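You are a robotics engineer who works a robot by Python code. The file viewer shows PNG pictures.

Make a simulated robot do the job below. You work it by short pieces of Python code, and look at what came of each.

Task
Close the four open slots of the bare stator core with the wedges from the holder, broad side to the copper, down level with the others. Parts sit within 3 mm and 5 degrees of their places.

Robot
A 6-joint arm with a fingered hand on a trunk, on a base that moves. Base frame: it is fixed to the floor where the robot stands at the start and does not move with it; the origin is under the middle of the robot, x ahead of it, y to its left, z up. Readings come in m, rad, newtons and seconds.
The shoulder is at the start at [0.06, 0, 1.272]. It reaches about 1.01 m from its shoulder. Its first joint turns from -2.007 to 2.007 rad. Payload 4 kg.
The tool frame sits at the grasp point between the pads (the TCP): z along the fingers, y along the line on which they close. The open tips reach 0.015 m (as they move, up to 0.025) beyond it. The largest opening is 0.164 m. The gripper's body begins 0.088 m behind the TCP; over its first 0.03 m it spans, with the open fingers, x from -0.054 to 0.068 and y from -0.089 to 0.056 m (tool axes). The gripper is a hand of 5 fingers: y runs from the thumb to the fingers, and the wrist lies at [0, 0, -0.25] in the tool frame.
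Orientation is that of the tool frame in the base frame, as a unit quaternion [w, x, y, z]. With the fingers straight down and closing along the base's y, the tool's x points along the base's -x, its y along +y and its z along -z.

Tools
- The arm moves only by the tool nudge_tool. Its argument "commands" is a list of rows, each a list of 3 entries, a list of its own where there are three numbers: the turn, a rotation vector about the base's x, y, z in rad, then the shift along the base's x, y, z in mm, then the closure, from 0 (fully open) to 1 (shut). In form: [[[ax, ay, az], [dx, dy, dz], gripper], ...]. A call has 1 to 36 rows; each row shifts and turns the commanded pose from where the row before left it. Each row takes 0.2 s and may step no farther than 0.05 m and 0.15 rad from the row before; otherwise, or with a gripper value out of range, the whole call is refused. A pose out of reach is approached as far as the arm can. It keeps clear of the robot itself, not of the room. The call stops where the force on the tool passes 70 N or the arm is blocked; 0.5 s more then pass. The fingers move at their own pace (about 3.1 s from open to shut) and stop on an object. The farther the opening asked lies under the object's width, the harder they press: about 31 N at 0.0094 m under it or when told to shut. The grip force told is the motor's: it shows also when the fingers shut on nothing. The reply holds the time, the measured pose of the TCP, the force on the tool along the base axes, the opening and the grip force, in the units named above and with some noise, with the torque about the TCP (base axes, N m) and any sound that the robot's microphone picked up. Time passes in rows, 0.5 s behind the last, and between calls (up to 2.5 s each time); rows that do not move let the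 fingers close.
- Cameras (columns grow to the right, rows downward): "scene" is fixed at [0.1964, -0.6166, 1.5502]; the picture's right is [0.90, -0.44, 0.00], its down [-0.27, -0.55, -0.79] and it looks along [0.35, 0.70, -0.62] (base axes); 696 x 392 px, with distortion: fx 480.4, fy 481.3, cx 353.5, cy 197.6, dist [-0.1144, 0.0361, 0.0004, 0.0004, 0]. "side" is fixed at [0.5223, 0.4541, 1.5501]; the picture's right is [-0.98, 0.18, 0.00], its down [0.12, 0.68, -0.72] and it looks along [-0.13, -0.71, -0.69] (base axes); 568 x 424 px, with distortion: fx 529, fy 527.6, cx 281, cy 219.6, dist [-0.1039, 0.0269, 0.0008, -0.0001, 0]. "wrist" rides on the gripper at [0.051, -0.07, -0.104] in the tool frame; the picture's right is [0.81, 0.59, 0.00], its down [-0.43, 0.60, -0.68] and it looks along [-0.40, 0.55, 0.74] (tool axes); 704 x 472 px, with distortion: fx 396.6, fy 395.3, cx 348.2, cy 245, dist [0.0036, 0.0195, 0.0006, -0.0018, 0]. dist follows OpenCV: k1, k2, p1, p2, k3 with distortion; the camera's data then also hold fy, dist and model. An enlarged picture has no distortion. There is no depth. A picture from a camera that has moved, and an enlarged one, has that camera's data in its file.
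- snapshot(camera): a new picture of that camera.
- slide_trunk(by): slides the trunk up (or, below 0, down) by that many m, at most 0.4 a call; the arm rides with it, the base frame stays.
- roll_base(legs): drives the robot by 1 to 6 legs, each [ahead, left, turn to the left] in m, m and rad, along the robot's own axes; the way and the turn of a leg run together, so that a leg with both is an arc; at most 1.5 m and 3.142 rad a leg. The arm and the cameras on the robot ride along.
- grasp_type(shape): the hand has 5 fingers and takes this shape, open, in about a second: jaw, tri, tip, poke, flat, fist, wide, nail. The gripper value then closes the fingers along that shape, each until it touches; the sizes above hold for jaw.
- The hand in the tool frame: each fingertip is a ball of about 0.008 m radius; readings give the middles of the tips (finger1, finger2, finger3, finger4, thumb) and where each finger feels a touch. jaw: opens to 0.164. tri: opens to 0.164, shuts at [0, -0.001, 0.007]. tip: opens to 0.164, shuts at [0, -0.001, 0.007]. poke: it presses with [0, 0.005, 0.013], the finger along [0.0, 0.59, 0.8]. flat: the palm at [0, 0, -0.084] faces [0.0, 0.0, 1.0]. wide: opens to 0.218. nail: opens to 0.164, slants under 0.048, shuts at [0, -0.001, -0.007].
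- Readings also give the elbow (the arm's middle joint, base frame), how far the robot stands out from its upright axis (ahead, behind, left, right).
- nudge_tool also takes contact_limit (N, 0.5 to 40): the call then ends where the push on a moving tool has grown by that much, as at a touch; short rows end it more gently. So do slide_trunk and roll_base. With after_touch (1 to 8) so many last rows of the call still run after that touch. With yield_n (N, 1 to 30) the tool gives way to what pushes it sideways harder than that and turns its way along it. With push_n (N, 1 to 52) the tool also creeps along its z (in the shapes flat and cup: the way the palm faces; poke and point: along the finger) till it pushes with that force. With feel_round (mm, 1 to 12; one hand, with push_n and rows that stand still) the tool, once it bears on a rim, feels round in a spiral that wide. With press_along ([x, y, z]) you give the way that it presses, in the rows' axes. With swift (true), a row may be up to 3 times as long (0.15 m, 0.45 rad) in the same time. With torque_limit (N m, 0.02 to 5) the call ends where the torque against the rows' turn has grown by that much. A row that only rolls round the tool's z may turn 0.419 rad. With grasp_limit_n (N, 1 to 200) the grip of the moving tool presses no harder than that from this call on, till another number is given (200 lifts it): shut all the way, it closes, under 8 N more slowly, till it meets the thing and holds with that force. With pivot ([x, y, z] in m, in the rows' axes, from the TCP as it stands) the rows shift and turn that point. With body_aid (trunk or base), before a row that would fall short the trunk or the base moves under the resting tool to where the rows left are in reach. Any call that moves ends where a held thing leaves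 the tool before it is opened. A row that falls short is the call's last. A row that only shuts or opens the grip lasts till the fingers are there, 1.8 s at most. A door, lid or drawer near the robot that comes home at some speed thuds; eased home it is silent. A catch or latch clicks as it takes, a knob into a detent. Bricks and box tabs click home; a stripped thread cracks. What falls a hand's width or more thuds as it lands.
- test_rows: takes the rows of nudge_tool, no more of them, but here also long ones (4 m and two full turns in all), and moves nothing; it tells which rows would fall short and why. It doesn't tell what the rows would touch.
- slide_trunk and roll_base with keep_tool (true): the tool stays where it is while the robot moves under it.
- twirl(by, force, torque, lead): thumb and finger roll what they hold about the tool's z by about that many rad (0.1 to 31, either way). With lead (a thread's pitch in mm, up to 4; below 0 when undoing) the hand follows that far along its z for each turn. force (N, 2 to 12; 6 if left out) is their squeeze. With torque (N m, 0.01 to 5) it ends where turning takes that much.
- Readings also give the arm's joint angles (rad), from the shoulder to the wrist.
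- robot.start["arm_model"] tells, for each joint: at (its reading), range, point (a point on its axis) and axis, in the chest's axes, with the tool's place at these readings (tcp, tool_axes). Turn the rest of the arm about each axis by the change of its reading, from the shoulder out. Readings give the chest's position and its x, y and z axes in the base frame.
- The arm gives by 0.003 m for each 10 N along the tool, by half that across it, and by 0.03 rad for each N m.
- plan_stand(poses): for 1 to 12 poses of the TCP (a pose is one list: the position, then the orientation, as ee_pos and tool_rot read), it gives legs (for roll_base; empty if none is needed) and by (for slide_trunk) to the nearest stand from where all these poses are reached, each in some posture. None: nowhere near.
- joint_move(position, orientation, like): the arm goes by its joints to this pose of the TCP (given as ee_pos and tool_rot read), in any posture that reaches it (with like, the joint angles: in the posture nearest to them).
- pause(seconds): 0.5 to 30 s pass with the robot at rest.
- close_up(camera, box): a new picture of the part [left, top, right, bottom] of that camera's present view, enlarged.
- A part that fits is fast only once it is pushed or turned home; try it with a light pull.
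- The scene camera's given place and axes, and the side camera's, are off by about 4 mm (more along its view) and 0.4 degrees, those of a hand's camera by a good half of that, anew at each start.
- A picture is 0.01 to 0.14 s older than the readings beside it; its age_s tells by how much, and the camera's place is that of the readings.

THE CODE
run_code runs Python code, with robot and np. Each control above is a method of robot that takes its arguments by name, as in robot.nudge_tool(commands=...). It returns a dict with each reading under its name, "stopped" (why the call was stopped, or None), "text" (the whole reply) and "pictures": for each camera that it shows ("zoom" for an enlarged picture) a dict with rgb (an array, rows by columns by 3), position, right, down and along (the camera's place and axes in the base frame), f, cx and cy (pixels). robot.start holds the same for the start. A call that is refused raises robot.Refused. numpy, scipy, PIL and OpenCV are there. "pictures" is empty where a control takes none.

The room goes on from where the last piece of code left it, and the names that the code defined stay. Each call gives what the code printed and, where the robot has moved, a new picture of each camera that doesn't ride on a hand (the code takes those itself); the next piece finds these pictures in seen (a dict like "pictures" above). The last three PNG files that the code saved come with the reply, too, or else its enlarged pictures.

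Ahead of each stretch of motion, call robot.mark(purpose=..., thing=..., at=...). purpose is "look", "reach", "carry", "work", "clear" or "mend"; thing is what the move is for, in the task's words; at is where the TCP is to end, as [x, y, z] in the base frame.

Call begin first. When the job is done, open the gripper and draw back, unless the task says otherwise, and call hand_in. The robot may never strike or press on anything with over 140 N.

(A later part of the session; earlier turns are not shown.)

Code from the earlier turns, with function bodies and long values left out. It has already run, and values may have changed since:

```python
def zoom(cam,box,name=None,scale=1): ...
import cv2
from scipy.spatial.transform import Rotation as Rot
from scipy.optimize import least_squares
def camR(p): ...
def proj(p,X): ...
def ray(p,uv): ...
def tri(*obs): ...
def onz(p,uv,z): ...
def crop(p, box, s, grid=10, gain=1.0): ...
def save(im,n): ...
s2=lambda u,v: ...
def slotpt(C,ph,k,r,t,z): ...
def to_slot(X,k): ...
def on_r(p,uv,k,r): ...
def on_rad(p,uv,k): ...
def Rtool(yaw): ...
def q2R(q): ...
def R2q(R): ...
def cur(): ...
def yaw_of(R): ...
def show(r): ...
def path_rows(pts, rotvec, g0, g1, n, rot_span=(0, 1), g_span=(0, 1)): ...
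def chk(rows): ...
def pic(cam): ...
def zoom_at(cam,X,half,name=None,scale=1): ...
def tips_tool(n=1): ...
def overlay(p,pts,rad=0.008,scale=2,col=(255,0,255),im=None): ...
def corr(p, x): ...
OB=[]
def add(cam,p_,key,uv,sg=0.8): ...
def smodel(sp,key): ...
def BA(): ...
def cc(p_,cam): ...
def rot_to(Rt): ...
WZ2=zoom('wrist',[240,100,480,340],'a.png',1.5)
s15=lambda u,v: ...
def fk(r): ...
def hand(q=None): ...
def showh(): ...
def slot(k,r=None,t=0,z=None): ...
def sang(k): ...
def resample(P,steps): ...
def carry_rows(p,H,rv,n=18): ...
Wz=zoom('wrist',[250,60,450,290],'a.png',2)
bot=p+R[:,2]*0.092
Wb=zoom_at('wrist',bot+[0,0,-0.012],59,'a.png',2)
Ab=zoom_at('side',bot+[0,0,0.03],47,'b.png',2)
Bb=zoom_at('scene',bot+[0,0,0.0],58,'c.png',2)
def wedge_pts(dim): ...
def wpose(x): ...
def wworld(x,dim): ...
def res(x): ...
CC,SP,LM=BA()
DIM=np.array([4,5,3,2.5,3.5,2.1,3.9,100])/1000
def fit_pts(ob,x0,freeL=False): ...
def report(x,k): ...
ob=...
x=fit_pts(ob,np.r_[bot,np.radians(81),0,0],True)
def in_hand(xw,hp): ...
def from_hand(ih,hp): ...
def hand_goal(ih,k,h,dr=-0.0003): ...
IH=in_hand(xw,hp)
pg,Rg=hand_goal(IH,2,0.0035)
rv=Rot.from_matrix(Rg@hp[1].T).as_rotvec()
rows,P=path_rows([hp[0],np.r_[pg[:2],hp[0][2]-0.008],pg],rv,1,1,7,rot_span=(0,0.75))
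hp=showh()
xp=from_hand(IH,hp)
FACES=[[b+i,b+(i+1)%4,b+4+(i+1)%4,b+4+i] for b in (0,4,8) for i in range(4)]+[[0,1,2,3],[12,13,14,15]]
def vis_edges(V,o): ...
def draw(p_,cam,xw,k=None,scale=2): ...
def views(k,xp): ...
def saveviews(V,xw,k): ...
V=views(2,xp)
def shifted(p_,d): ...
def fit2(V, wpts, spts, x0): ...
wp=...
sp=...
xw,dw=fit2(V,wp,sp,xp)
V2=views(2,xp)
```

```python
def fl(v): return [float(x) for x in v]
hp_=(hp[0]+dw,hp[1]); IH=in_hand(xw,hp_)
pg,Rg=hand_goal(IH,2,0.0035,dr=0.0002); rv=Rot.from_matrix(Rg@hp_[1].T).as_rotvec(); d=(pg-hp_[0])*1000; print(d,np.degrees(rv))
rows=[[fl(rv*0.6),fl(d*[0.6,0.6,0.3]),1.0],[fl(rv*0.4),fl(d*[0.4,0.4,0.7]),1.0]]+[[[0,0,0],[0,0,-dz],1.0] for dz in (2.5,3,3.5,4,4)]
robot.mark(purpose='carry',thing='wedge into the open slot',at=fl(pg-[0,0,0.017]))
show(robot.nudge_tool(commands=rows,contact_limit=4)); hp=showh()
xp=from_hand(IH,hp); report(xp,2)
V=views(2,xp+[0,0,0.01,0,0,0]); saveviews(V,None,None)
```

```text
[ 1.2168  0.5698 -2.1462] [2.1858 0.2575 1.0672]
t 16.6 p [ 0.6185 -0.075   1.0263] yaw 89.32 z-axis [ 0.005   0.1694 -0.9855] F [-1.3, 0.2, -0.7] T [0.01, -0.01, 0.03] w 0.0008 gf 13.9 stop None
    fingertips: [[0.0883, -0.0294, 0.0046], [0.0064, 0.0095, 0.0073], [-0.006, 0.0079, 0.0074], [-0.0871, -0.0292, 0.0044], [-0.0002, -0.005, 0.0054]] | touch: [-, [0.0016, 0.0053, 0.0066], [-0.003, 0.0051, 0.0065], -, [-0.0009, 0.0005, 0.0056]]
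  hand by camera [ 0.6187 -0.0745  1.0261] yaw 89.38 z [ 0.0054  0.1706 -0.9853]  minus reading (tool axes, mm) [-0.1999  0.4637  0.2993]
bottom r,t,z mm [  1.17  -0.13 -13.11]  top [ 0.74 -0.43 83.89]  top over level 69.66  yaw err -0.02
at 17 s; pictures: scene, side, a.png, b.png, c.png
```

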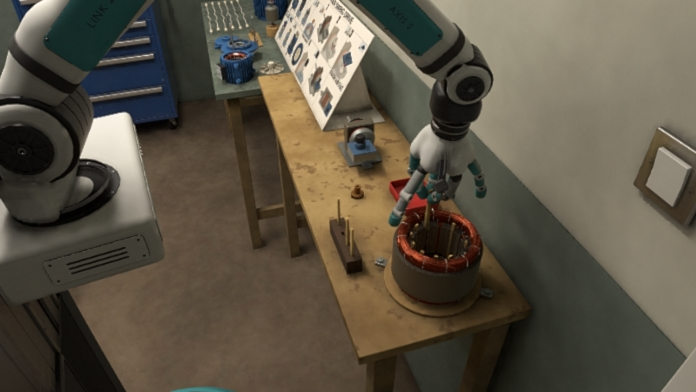

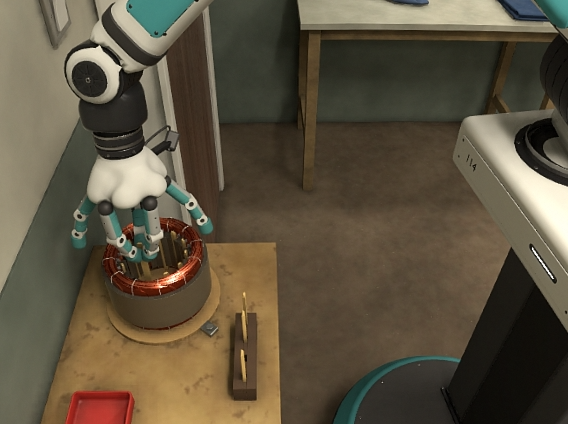

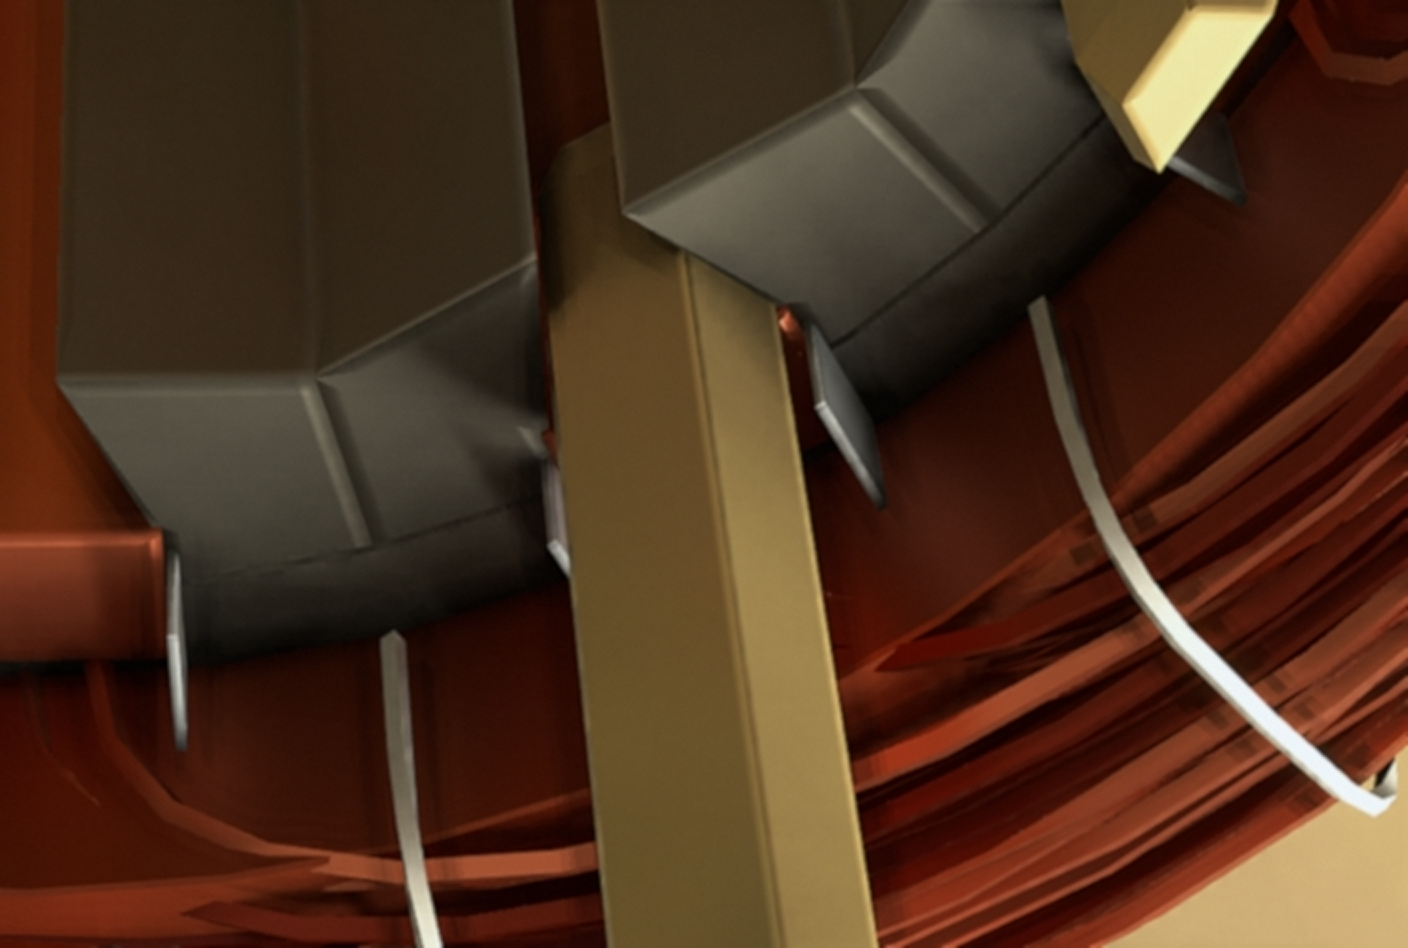

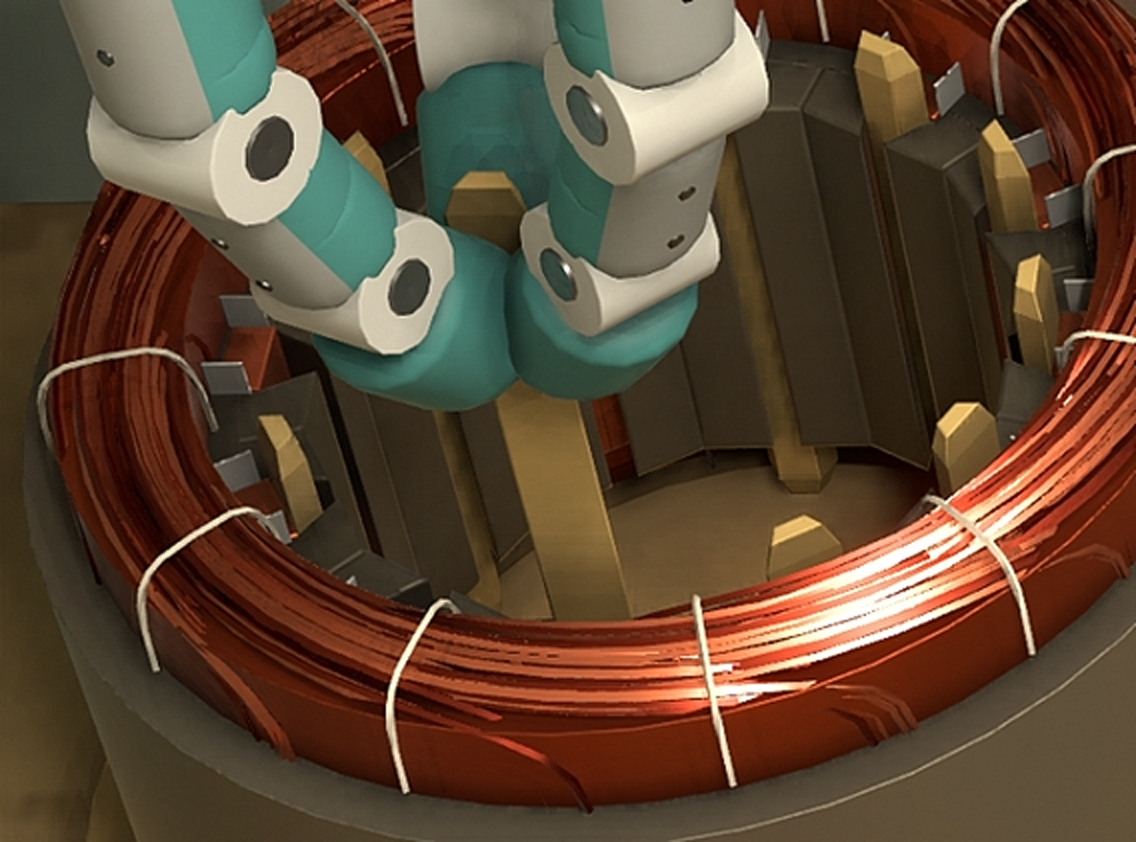

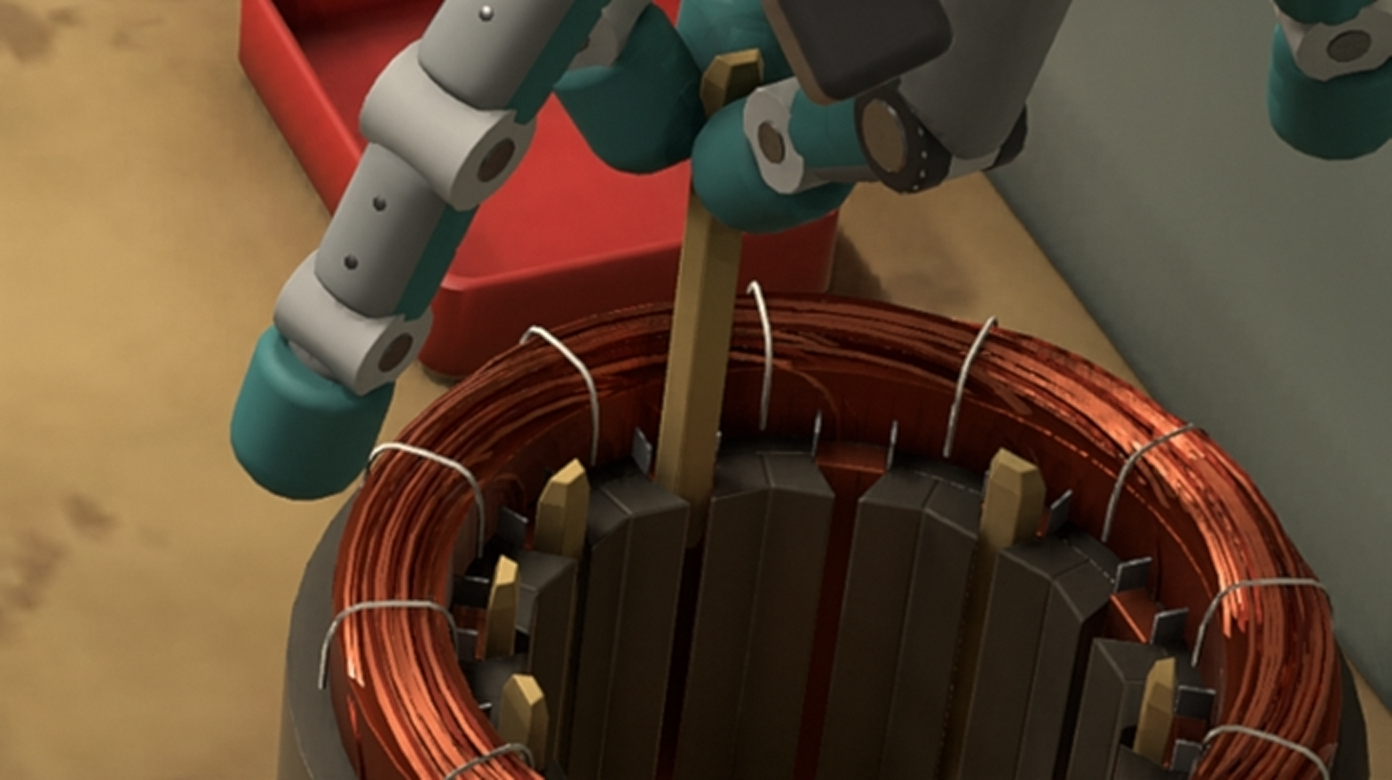

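```python
dz=(hp[0][2]-0.990)*1000; er=np.array([np.cos(np.radians(sang(2))),np.sin(np.radians(sang(2))),0])
steps=np.array([3,5,5,5,5,5,5,3.]); steps*=dz/steps.sum()
rows=[[[0,0,0],fl(-er*0.25*(i<3)+[0,0,-s]),1.0] for i,s in enumerate(steps)]
robot.mark(purpose='work',thing='wedge down the slot',at=fl([*hp[0][:2],0.990]))
show(robot.nudge_tool(commands=rows,contact_limit=10)); hp=showh()
xp=from_hand(IH,hp); report(xp,2)
V=views(2,np.r_[slot(2,z=0.955),0,0,0]); saveviews(V,None,None)
```

```text
t 18.7 p [ 0.618  -0.0752  0.9918] yaw 89.32 z-axis [ 0.005   0.1694 -0.9855] F [-0.7, -1.5, 2.4] T [0.02, -0.01, -0.01] w 0.0014 gf 19.9 stop None
    fingertips: [[0.0883, -0.0294, 0.0046], [0.0064, 0.0095, 0.0073], [-0.0061, 0.0093, 0.0076], [-0.0871, -0.0292, 0.0044], [-0.0002, -0.005, 0.0054]] | touch: [-, [0.0017, 0.0059, 0.0075], [-0.0035, 0.0051, 0.0073], -, [-0.0018, 0.0005, 0.005]]
  hand by camera [ 0.6205 -0.0746  0.9915] yaw 89.33 z [ 0.0075  0.1698 -0.9854]  minus reading (tool axes, mm) [-2.4849  0.5498  0.3853]
bottom r,t,z mm [  1.29  -2.1  -47.66]  top [ 0.89 -2.2  49.34]  top over level 35.11  yaw err -0.09
at 19 s; pictures: scene, side, a.png, b.png, c.png
```

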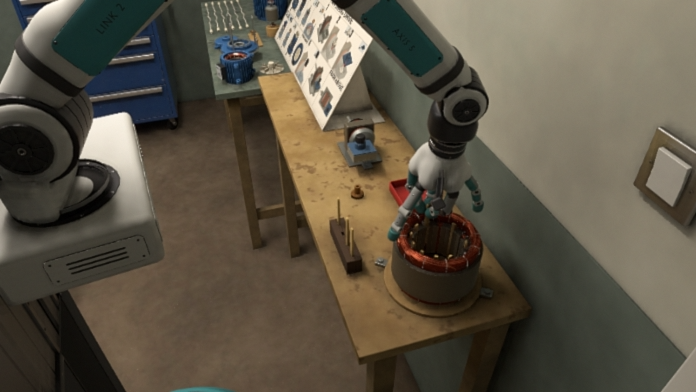

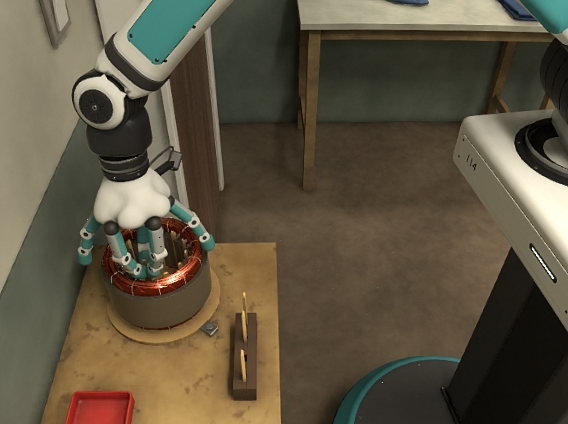

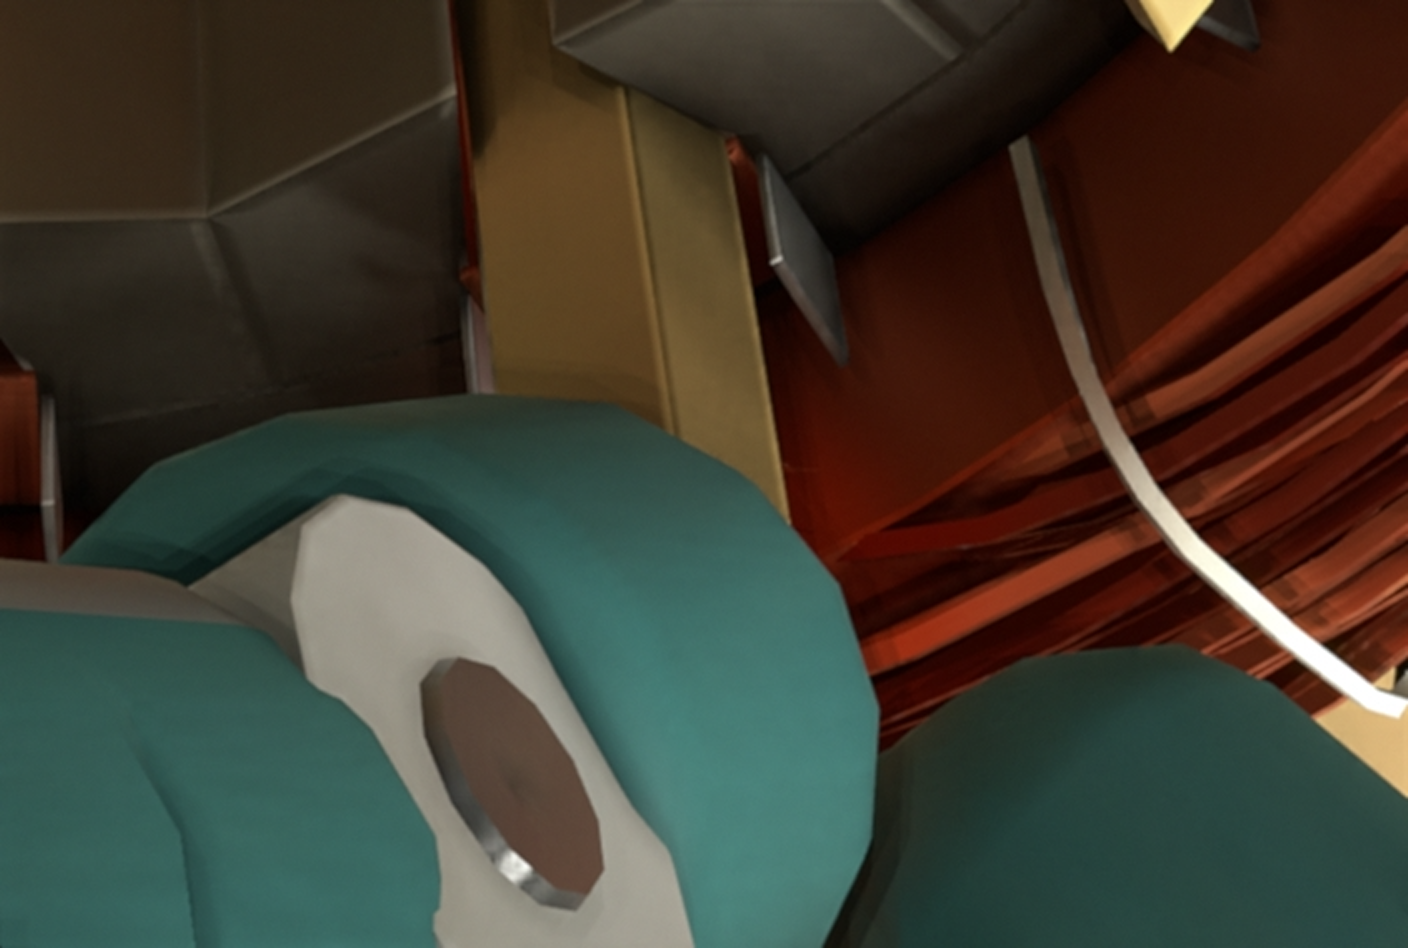

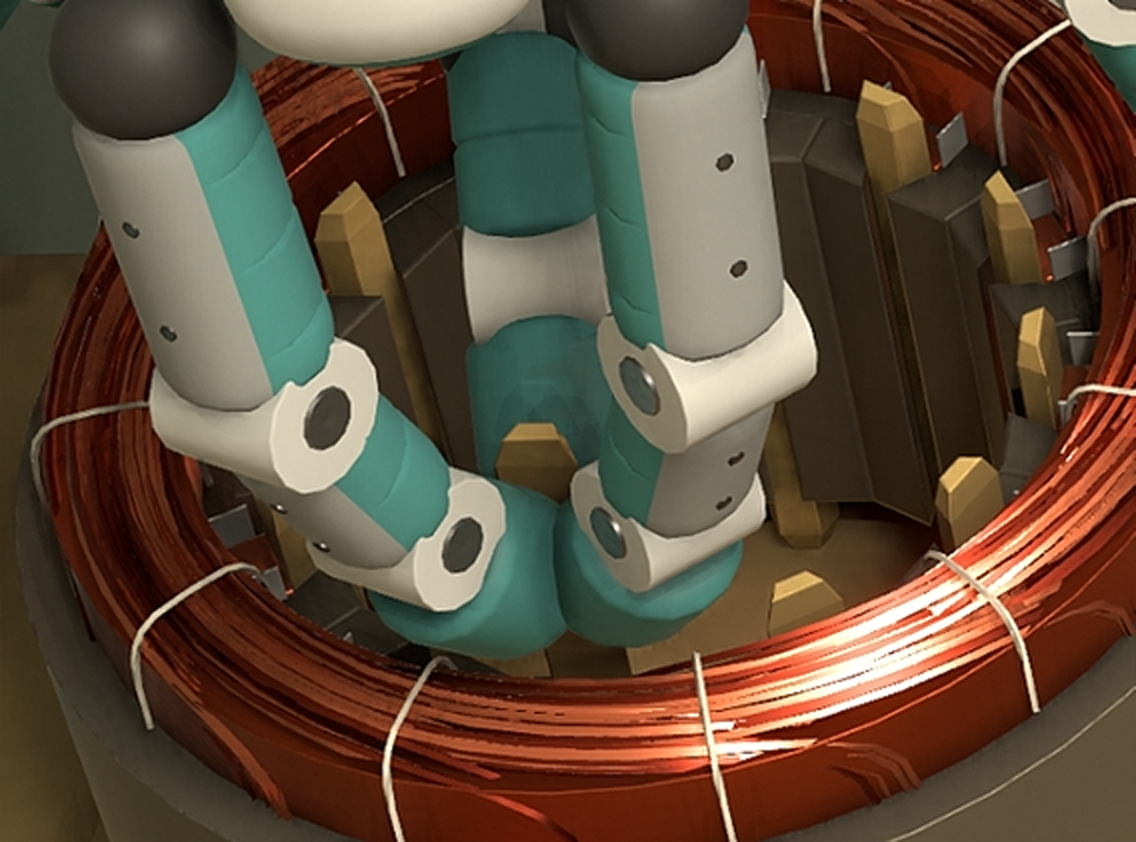

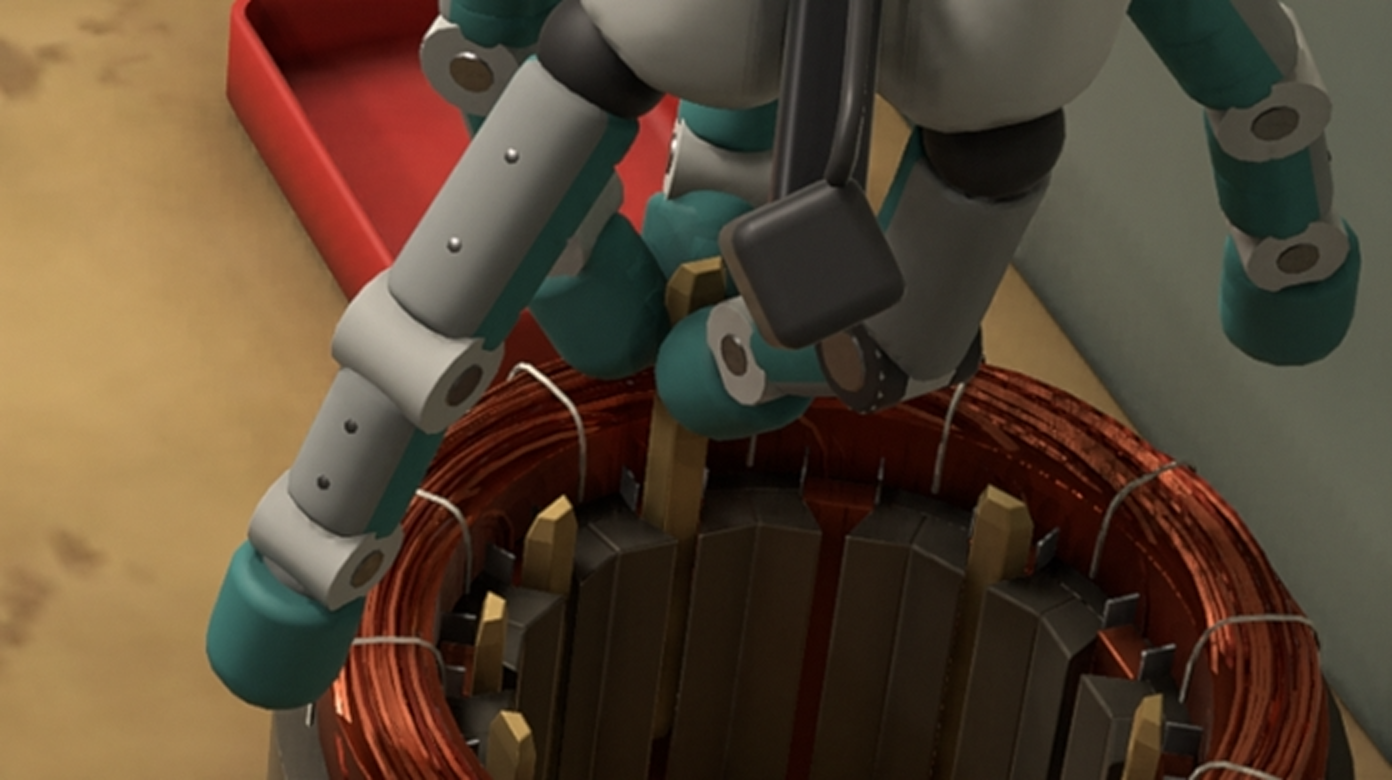

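```python
rows=[[[0,0,0],[0,0,0],0.89]]+[[[0,0,0],[0,0,s],0.89] for s in (5,10,10,6)]
robot.mark(purpose='reach',thing='top of the wedge, to press it level',at=fl(hp[0]+[0,0,0.031]))
show(robot.nudge_tool(commands=rows)); hp=showh()
V=views(2,np.r_[slot(2,z=0.975),0,0,0]); saveviews(V,None,None)
```

```text
t 21.2 p [ 0.6176 -0.0743  1.0198] yaw 89.32 z-axis [ 0.005   0.1675 -0.9859] F [0.4, -0.1, -0.5] T [0.01, 0.02, 0.02] w 0.018 gf 0.1 stop None
    fingertips: [[0.1128, -0.0373, -0.011], [0.0099, 0.0139, 0.0072], [-0.0095, 0.0141, 0.0072], [-0.1095, -0.0352, -0.0077], [-0.0001, -0.0168, 0.0059]]
  hand by camera [ 0.6199 -0.0745  1.0211] yaw 89.47 z [ 0.0053  0.1702 -0.9854]  minus reading (tool axes, mm) [-2.3038  0.0844 -1.2566]
at 21 s; pictures: scene, side, a.png, b.png, c.png
```

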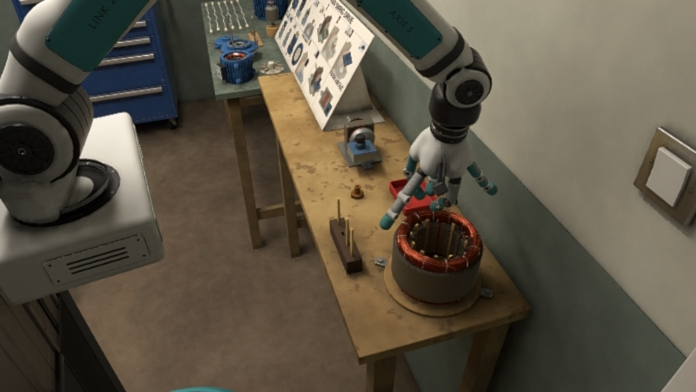

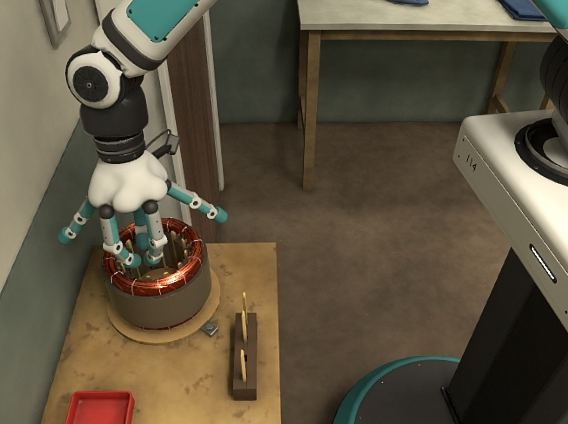

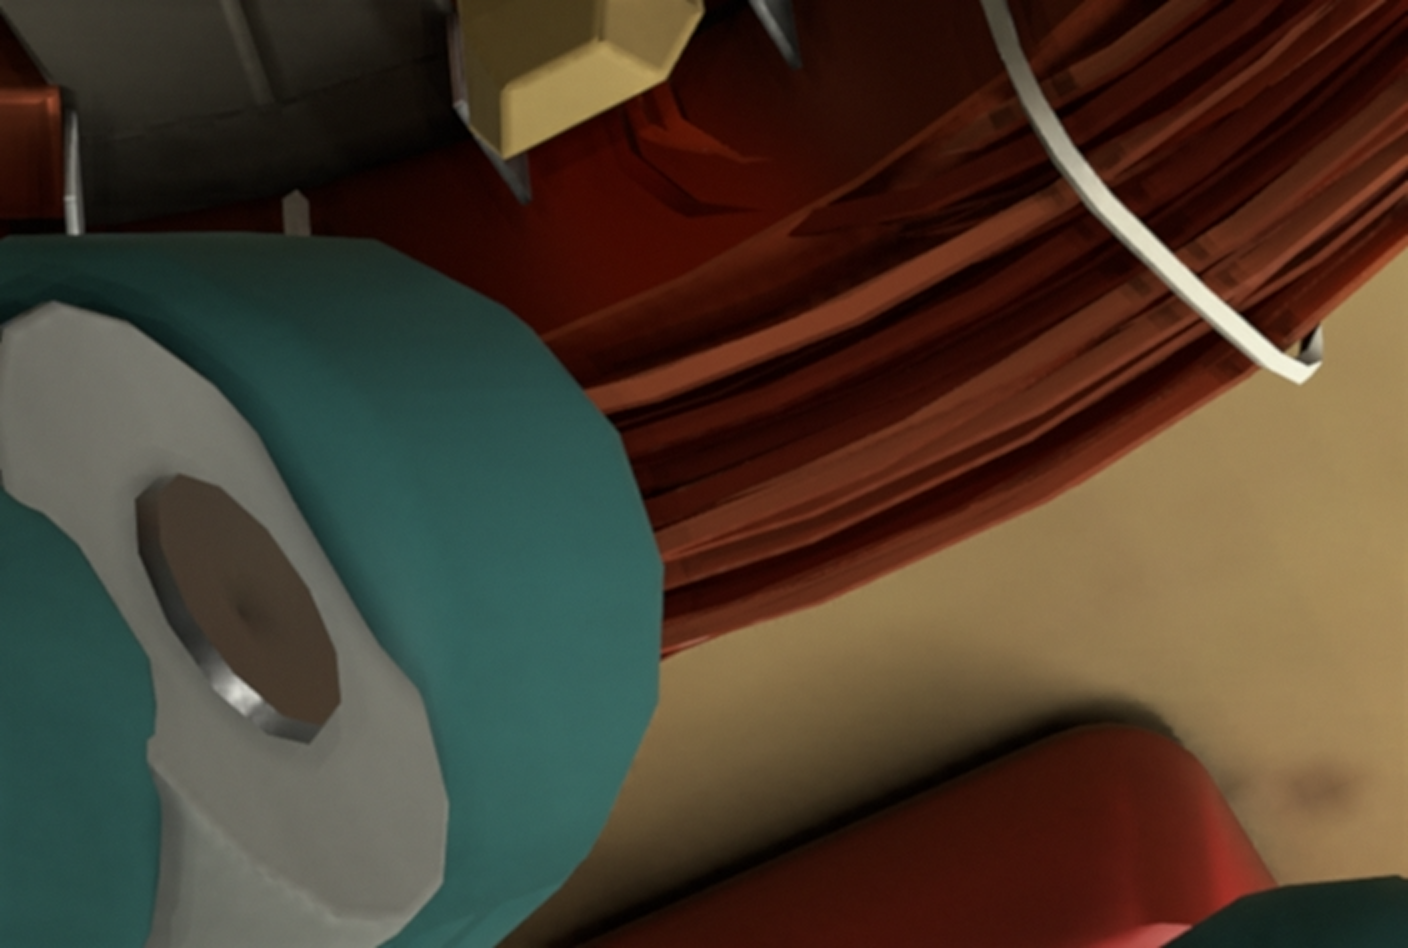

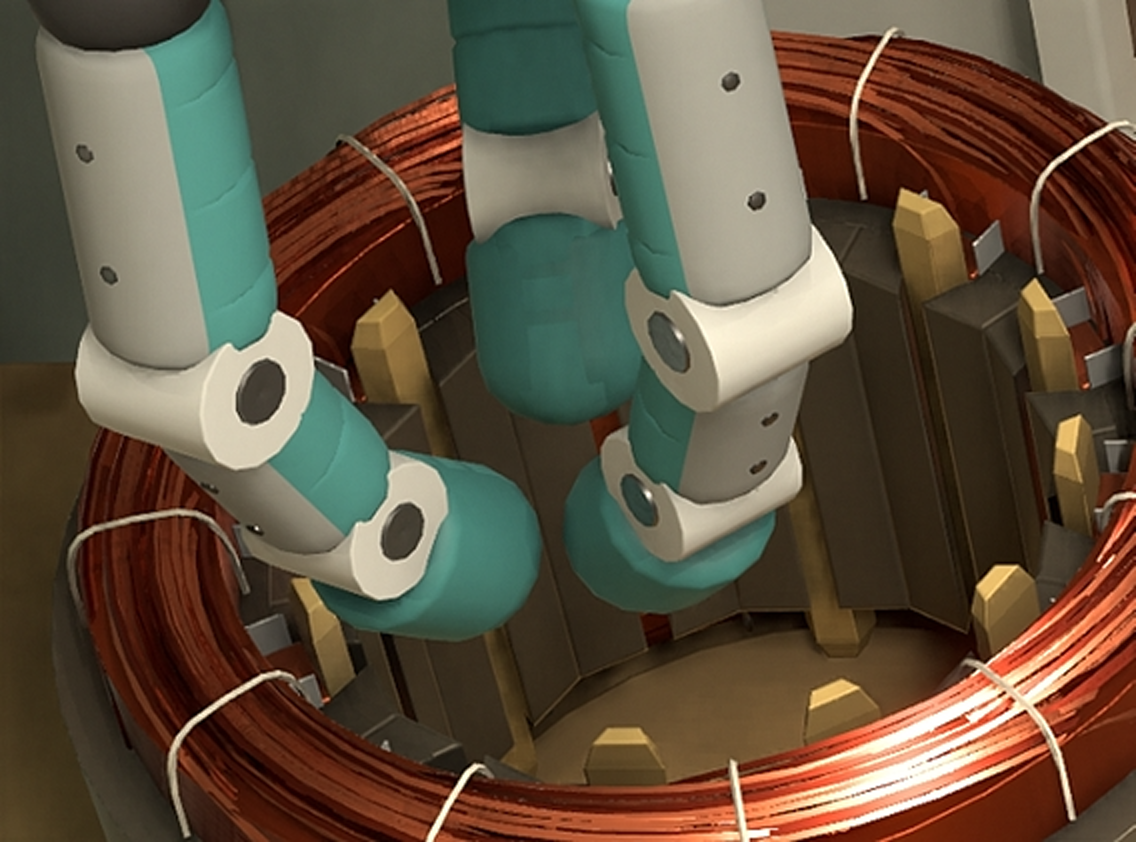

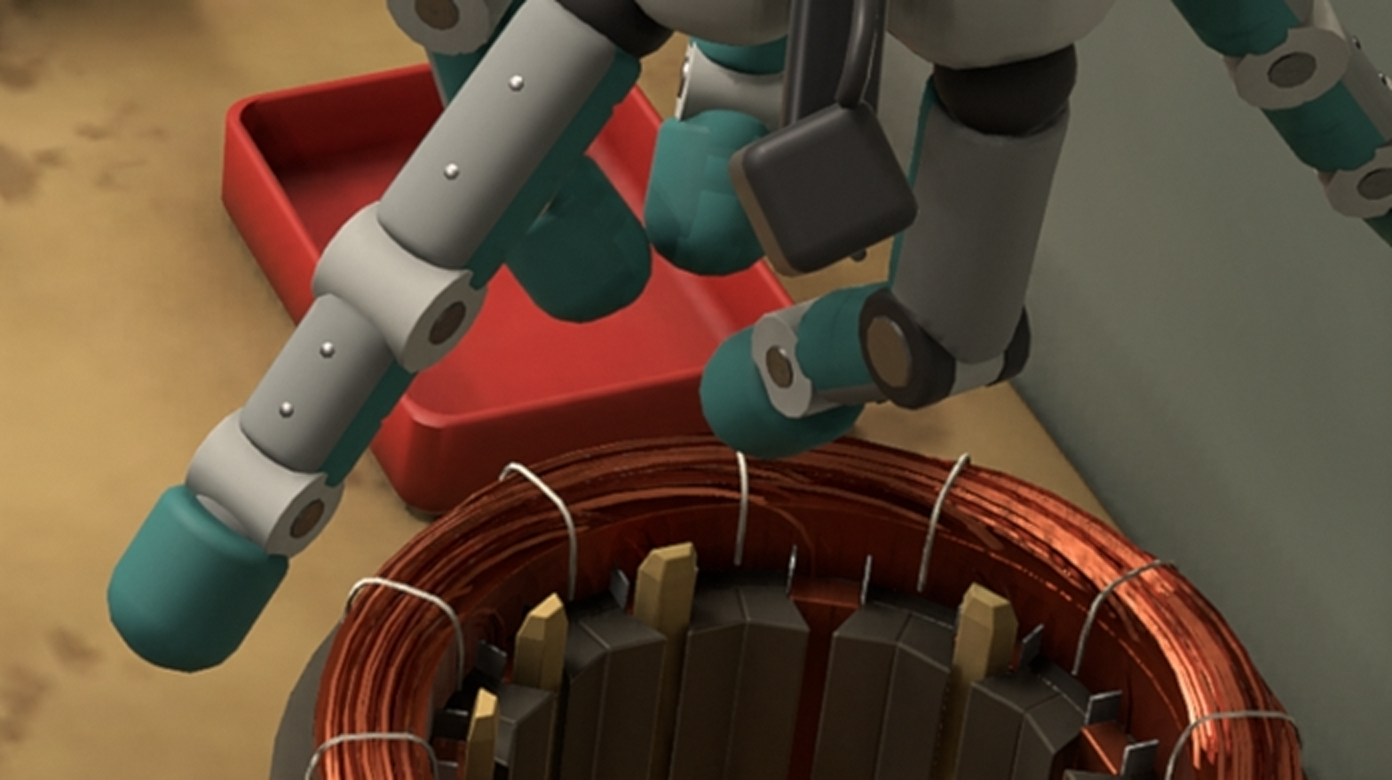

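```python
X,e=tri((cc(V['side'],'side'),s2(622,734)),(cc(V['scene'],'scene'),s2(672,550))); print(X,e,(X-slot(2,z=SP[9]))*1000)
X,e=tri((cc(V['side'],'side'),s2(836,690)),(cc(V['scene'],'scene'),s2(546,606))); print(X,e,(X-slot(3,z=SP[9]))*1000)
def seated(k): return np.r_[slot(k,z=SP[9]-DIM[7]),np.radians(sang(k)),0,0]
S1=zoom_at('side',slot(2,z=0.95),47); S2=zoom_at('scene',slot(2,z=0.925),58)
save(draw(S1,'side',seated(2)),'a.png'); save(draw(S2,'scene',seated(2)),'b.png')
```

```text
[ 0.6198 -0.0728  0.9643] [np.float64(4.822521151740901e-05), np.float64(4.822521151754074e-05)] [-0.286  -0.1034 -0.0818]
[ 0.5942 -0.0754  0.9643] [np.float64(0.00029367977671947333), np.float64(0.0002936797767197098)] [-0.3282 -0.0681 -0.0955]
at 21 s; pictures: a.png, b.png
```

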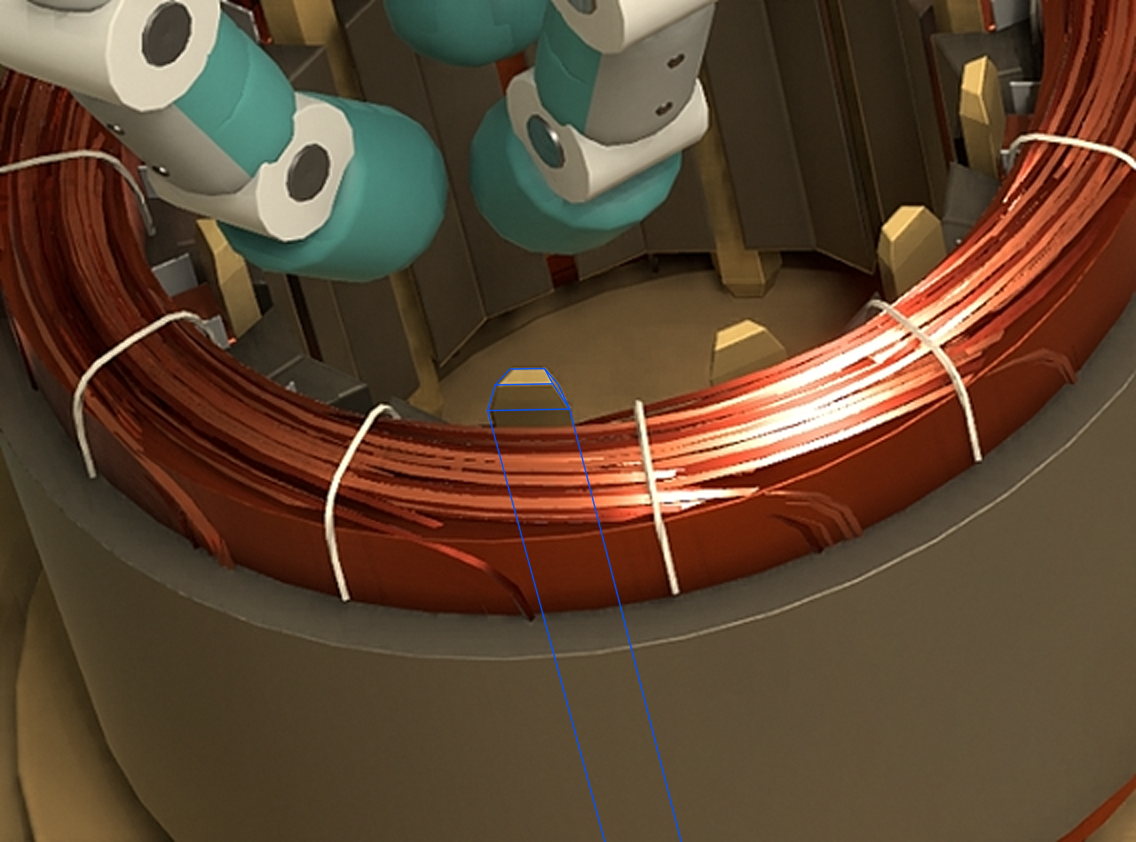

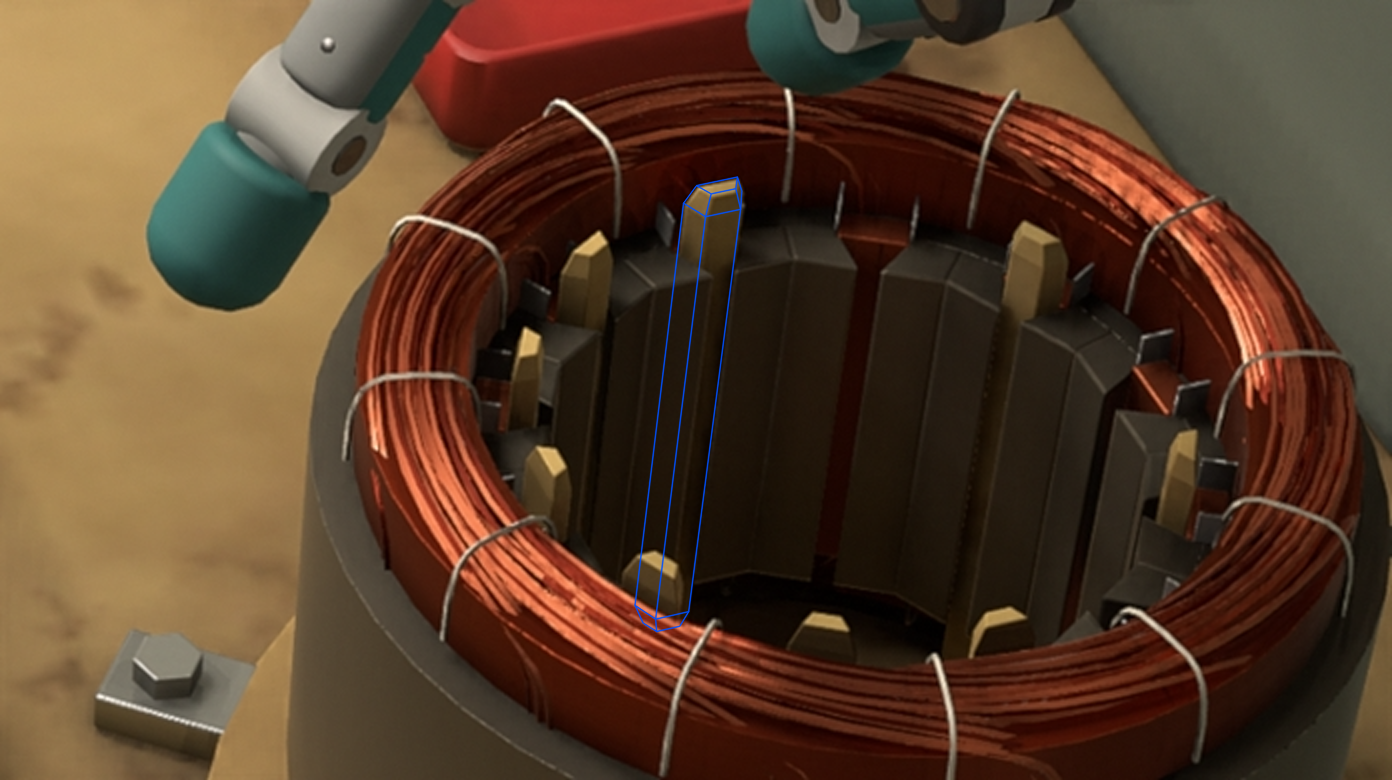

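```python
def best():
    p,R=hand(); return (p+cur()[0])/2,R
def reach_rows(name,yaw,n,g0,zc=0.952):
    p,R=best(); Rg=Rtool(yaw); G=LM[name]-0.0018*Rg[:,1]; G[2]=zc
    rv=Rot.from_matrix(Rg@R.T).as_rotvec()
    zt=max(p[2]+0.012,1.025)
    rows,P=path_rows([p,np.r_[p[:2],zt],np.r_[(p[:2]+G[:2])/2,zt+0.01],np.r_[G[:2],zt],np.r_[G[:2],0.995],np.r_[G[:2],0.975],G],rv,g0,0.83,n,rot_span=(0,0.72),g_span=(0,0.4))
    return rows,P,G
rows,P,G=reach_rows('W0',168.0,16,0.89); chk(rows); print(np.c_[P,np.linalg.norm(P[:,:2]-G[:2],axis=1)])
print(robot.test_rows(commands=rows)['text'])
```

```text
rows 16 max step 17.9 max turn 0.15
[[ 0.6187 -0.0744  1.0204  0.1395]
 [ 0.6184 -0.0742  1.0226  0.1391]
 [ 0.6142 -0.0726  1.0275  0.1347]
 [ 0.6047 -0.0689  1.0319  0.1244]
 [ 0.5905 -0.0634  1.0353  0.1092]
 [ 0.5739 -0.057   1.0374  0.0914]
 [ 0.5572 -0.0505  1.0383  0.0735]
 [ 0.5406 -0.044   1.0381  0.0556]
 [ 0.5239 -0.0376  1.0365  0.0378]
 [ 0.5078 -0.0313  1.0322  0.0205]
 [ 0.4941 -0.026   1.0224  0.0058]
 [ 0.4889 -0.024   1.0057  0.0002]
 [ 0.4887 -0.0239  0.9878  0.    ]
 [ 0.4887 -0.0239  0.9721  0.    ]
 [ 0.4887 -0.0239  0.9609  0.    ]
 [ 0.4887 -0.0239  0.9542  0.    ]
 [ 0.4887 -0.0239  0.952   0.    ]]
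every row is in reach
fingertips at the last pose, as now bent (base frame): [[0.501, -0.142, 0.963], [0.473, -0.031, 0.945], [0.477, -0.011, 0.945], [0.546, 0.075, 0.959], [0.505, -0.028, 0.946]]
at 21 s; pictures: scene, side
```

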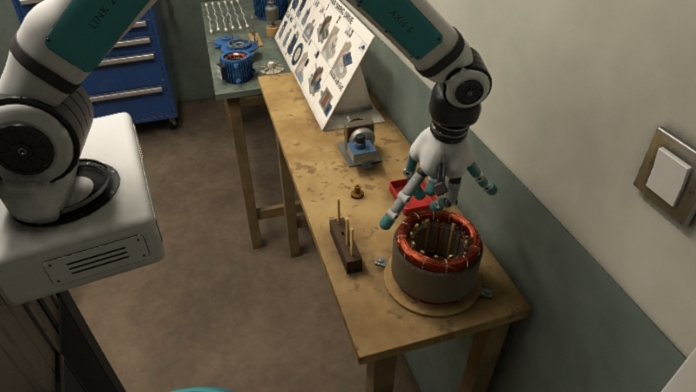

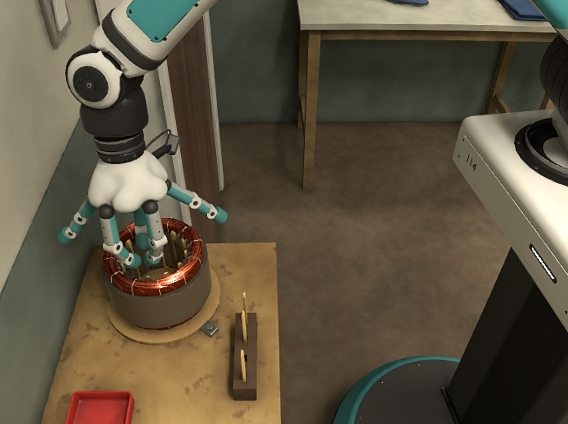

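```python
rows,P,G=reach_rows('W0',168.0,17,0.89); chk(rows)
robot.mark(purpose='reach',thing='wedge in the holder',at=fl(G))
show(robot.nudge_tool(commands=rows)); hp=showh(); print('G',G)
def grasp_views(G):
    V={'wrist':zoom('wrist',[240,100,480,340],'a.png',1.5),'side':zoom_at('side',G,47,'b.png',1.5),'scene':zoom_at('scene',G,58,'c.png',1.5)}; return V
V=grasp_views(G)
```

```text
rows 17 max step 16.8 max turn 0.141
t 24.9 p [ 0.4881 -0.0236  0.9517] yaw 167.50 z-axis [ 0.0031  0.0025 -1.    ] F [-0.5, -1.1, 0.3] T [0.0, -0.02, -0.03] w 0.0268 gf 0.1 stop None
    fingertips: [[0.1128, -0.0373, -0.011], [0.0127, 0.0169, 0.0071], [-0.0133, 0.0175, 0.0074], [-0.1095, -0.0352, -0.0077], [0.0, -0.0219, 0.0071]]
  hand by camera [ 0.4888 -0.0241  0.9528] yaw 167.75 z [ 0.0003  0.0045 -1.    ]  minus reading (tool axes, mm) [ 0.3351 -0.7422 -1.0796]
G [ 0.4887 -0.0239  0.952 ]
at 25 s; pictures: scene, side, a.png, b.png, c.png
```

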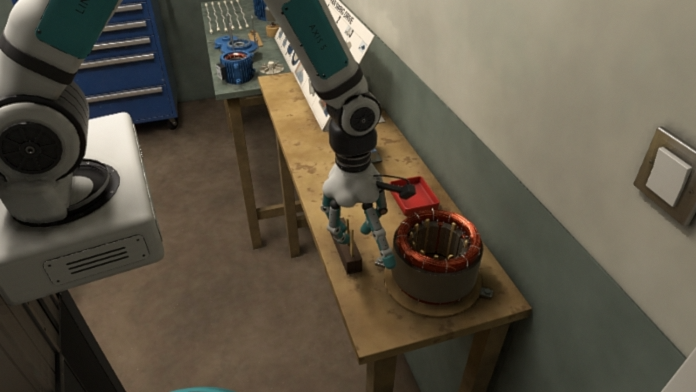

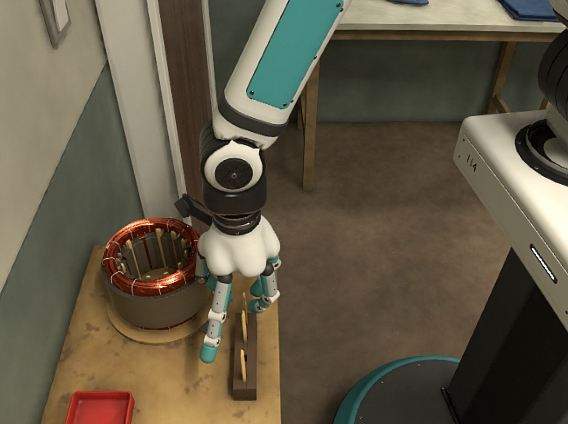

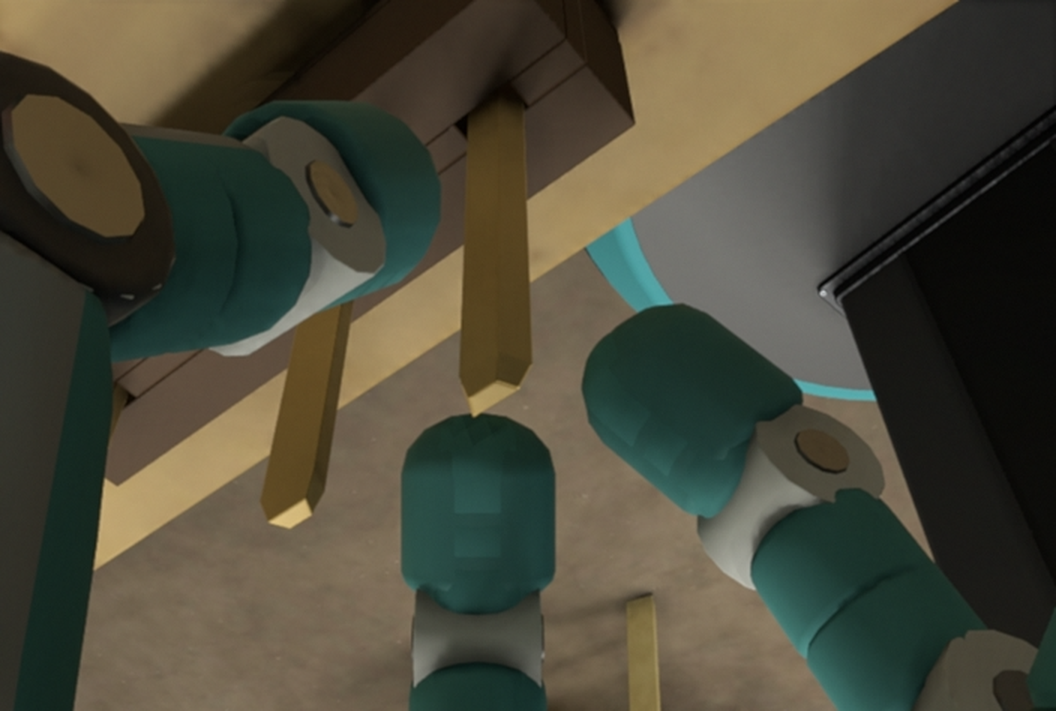

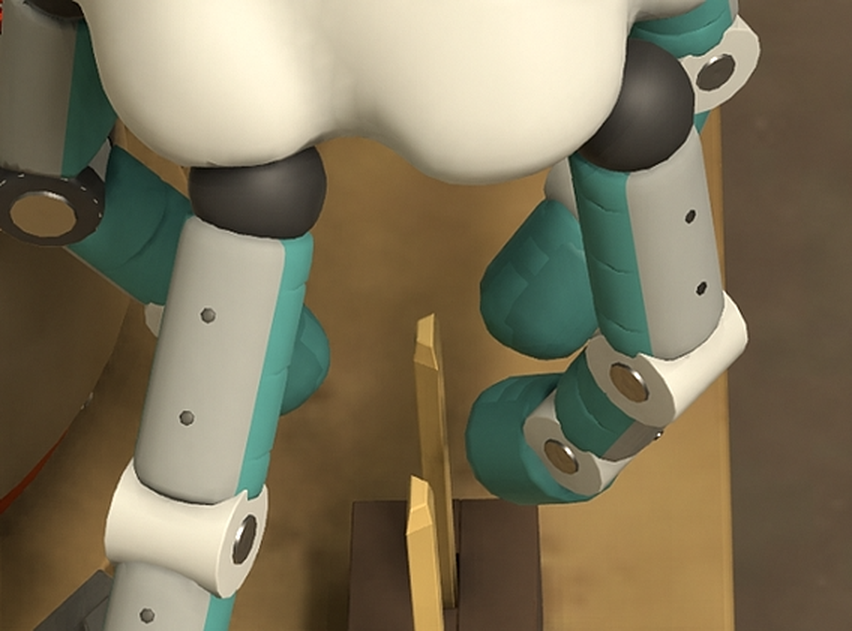

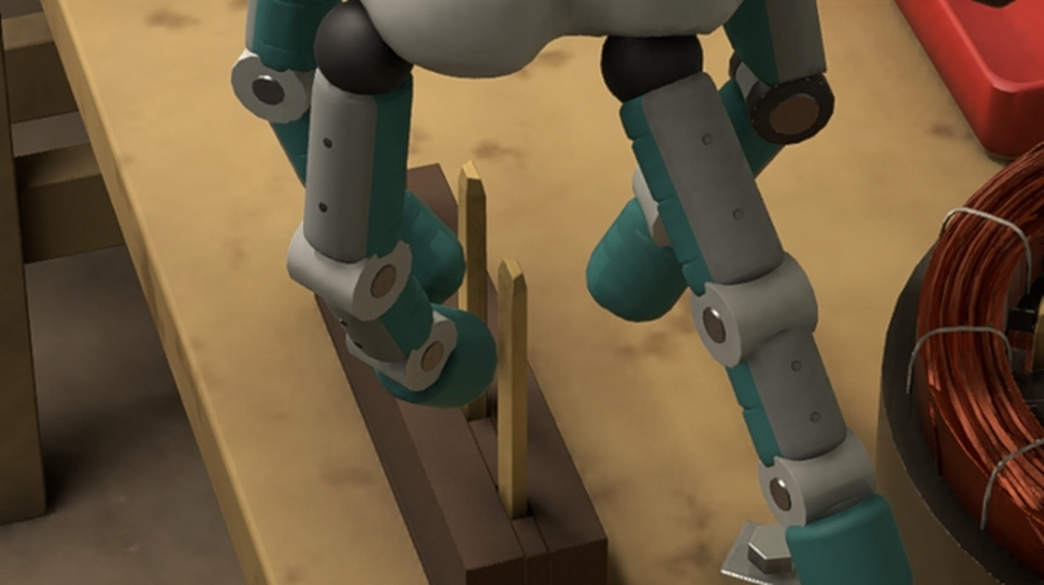

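```python
show(robot.nudge_tool(commands=[[[0,0,0],[0,0,0],1.0],[[0,0,0],[0,0,0],1.0]],grasp_limit_n=10)); hp=showh()
V=grasp_views(G)
```

```text
t 27.0 p [ 0.4881 -0.0236  0.9517] yaw 167.50 z-axis [ 0.0031  0.0025 -1.    ] F [-0.8, 0.4, 0.7] T [0.0, 0.03, -0.02] w 0.0018 gf 6.7 stop None
    mean force: [0.24, 0.08, 0.11] | fingertips: [[0.0973, -0.0322, -0.0001], [0.0059, 0.0068, 0.0067], [-0.0066, 0.0082, 0.0076], [-0.0998, -0.0319, -0.0003], [-0.0003, -0.0074, 0.0062]] | touch: [-, [0.0031, 0.0035, 0.0069], [-0.0027, 0.0041, 0.007], -, [0.0006, -0.0017, 0.0059]]
  hand by camera [ 0.4887 -0.0242  0.9528] yaw 167.75 z [ 0.0002  0.0045 -1.    ]  minus reading (tool axes, mm) [ 0.4475 -0.7563 -1.0777]
at 27 s; pictures: scene, side, a.png, b.png, c.png
```

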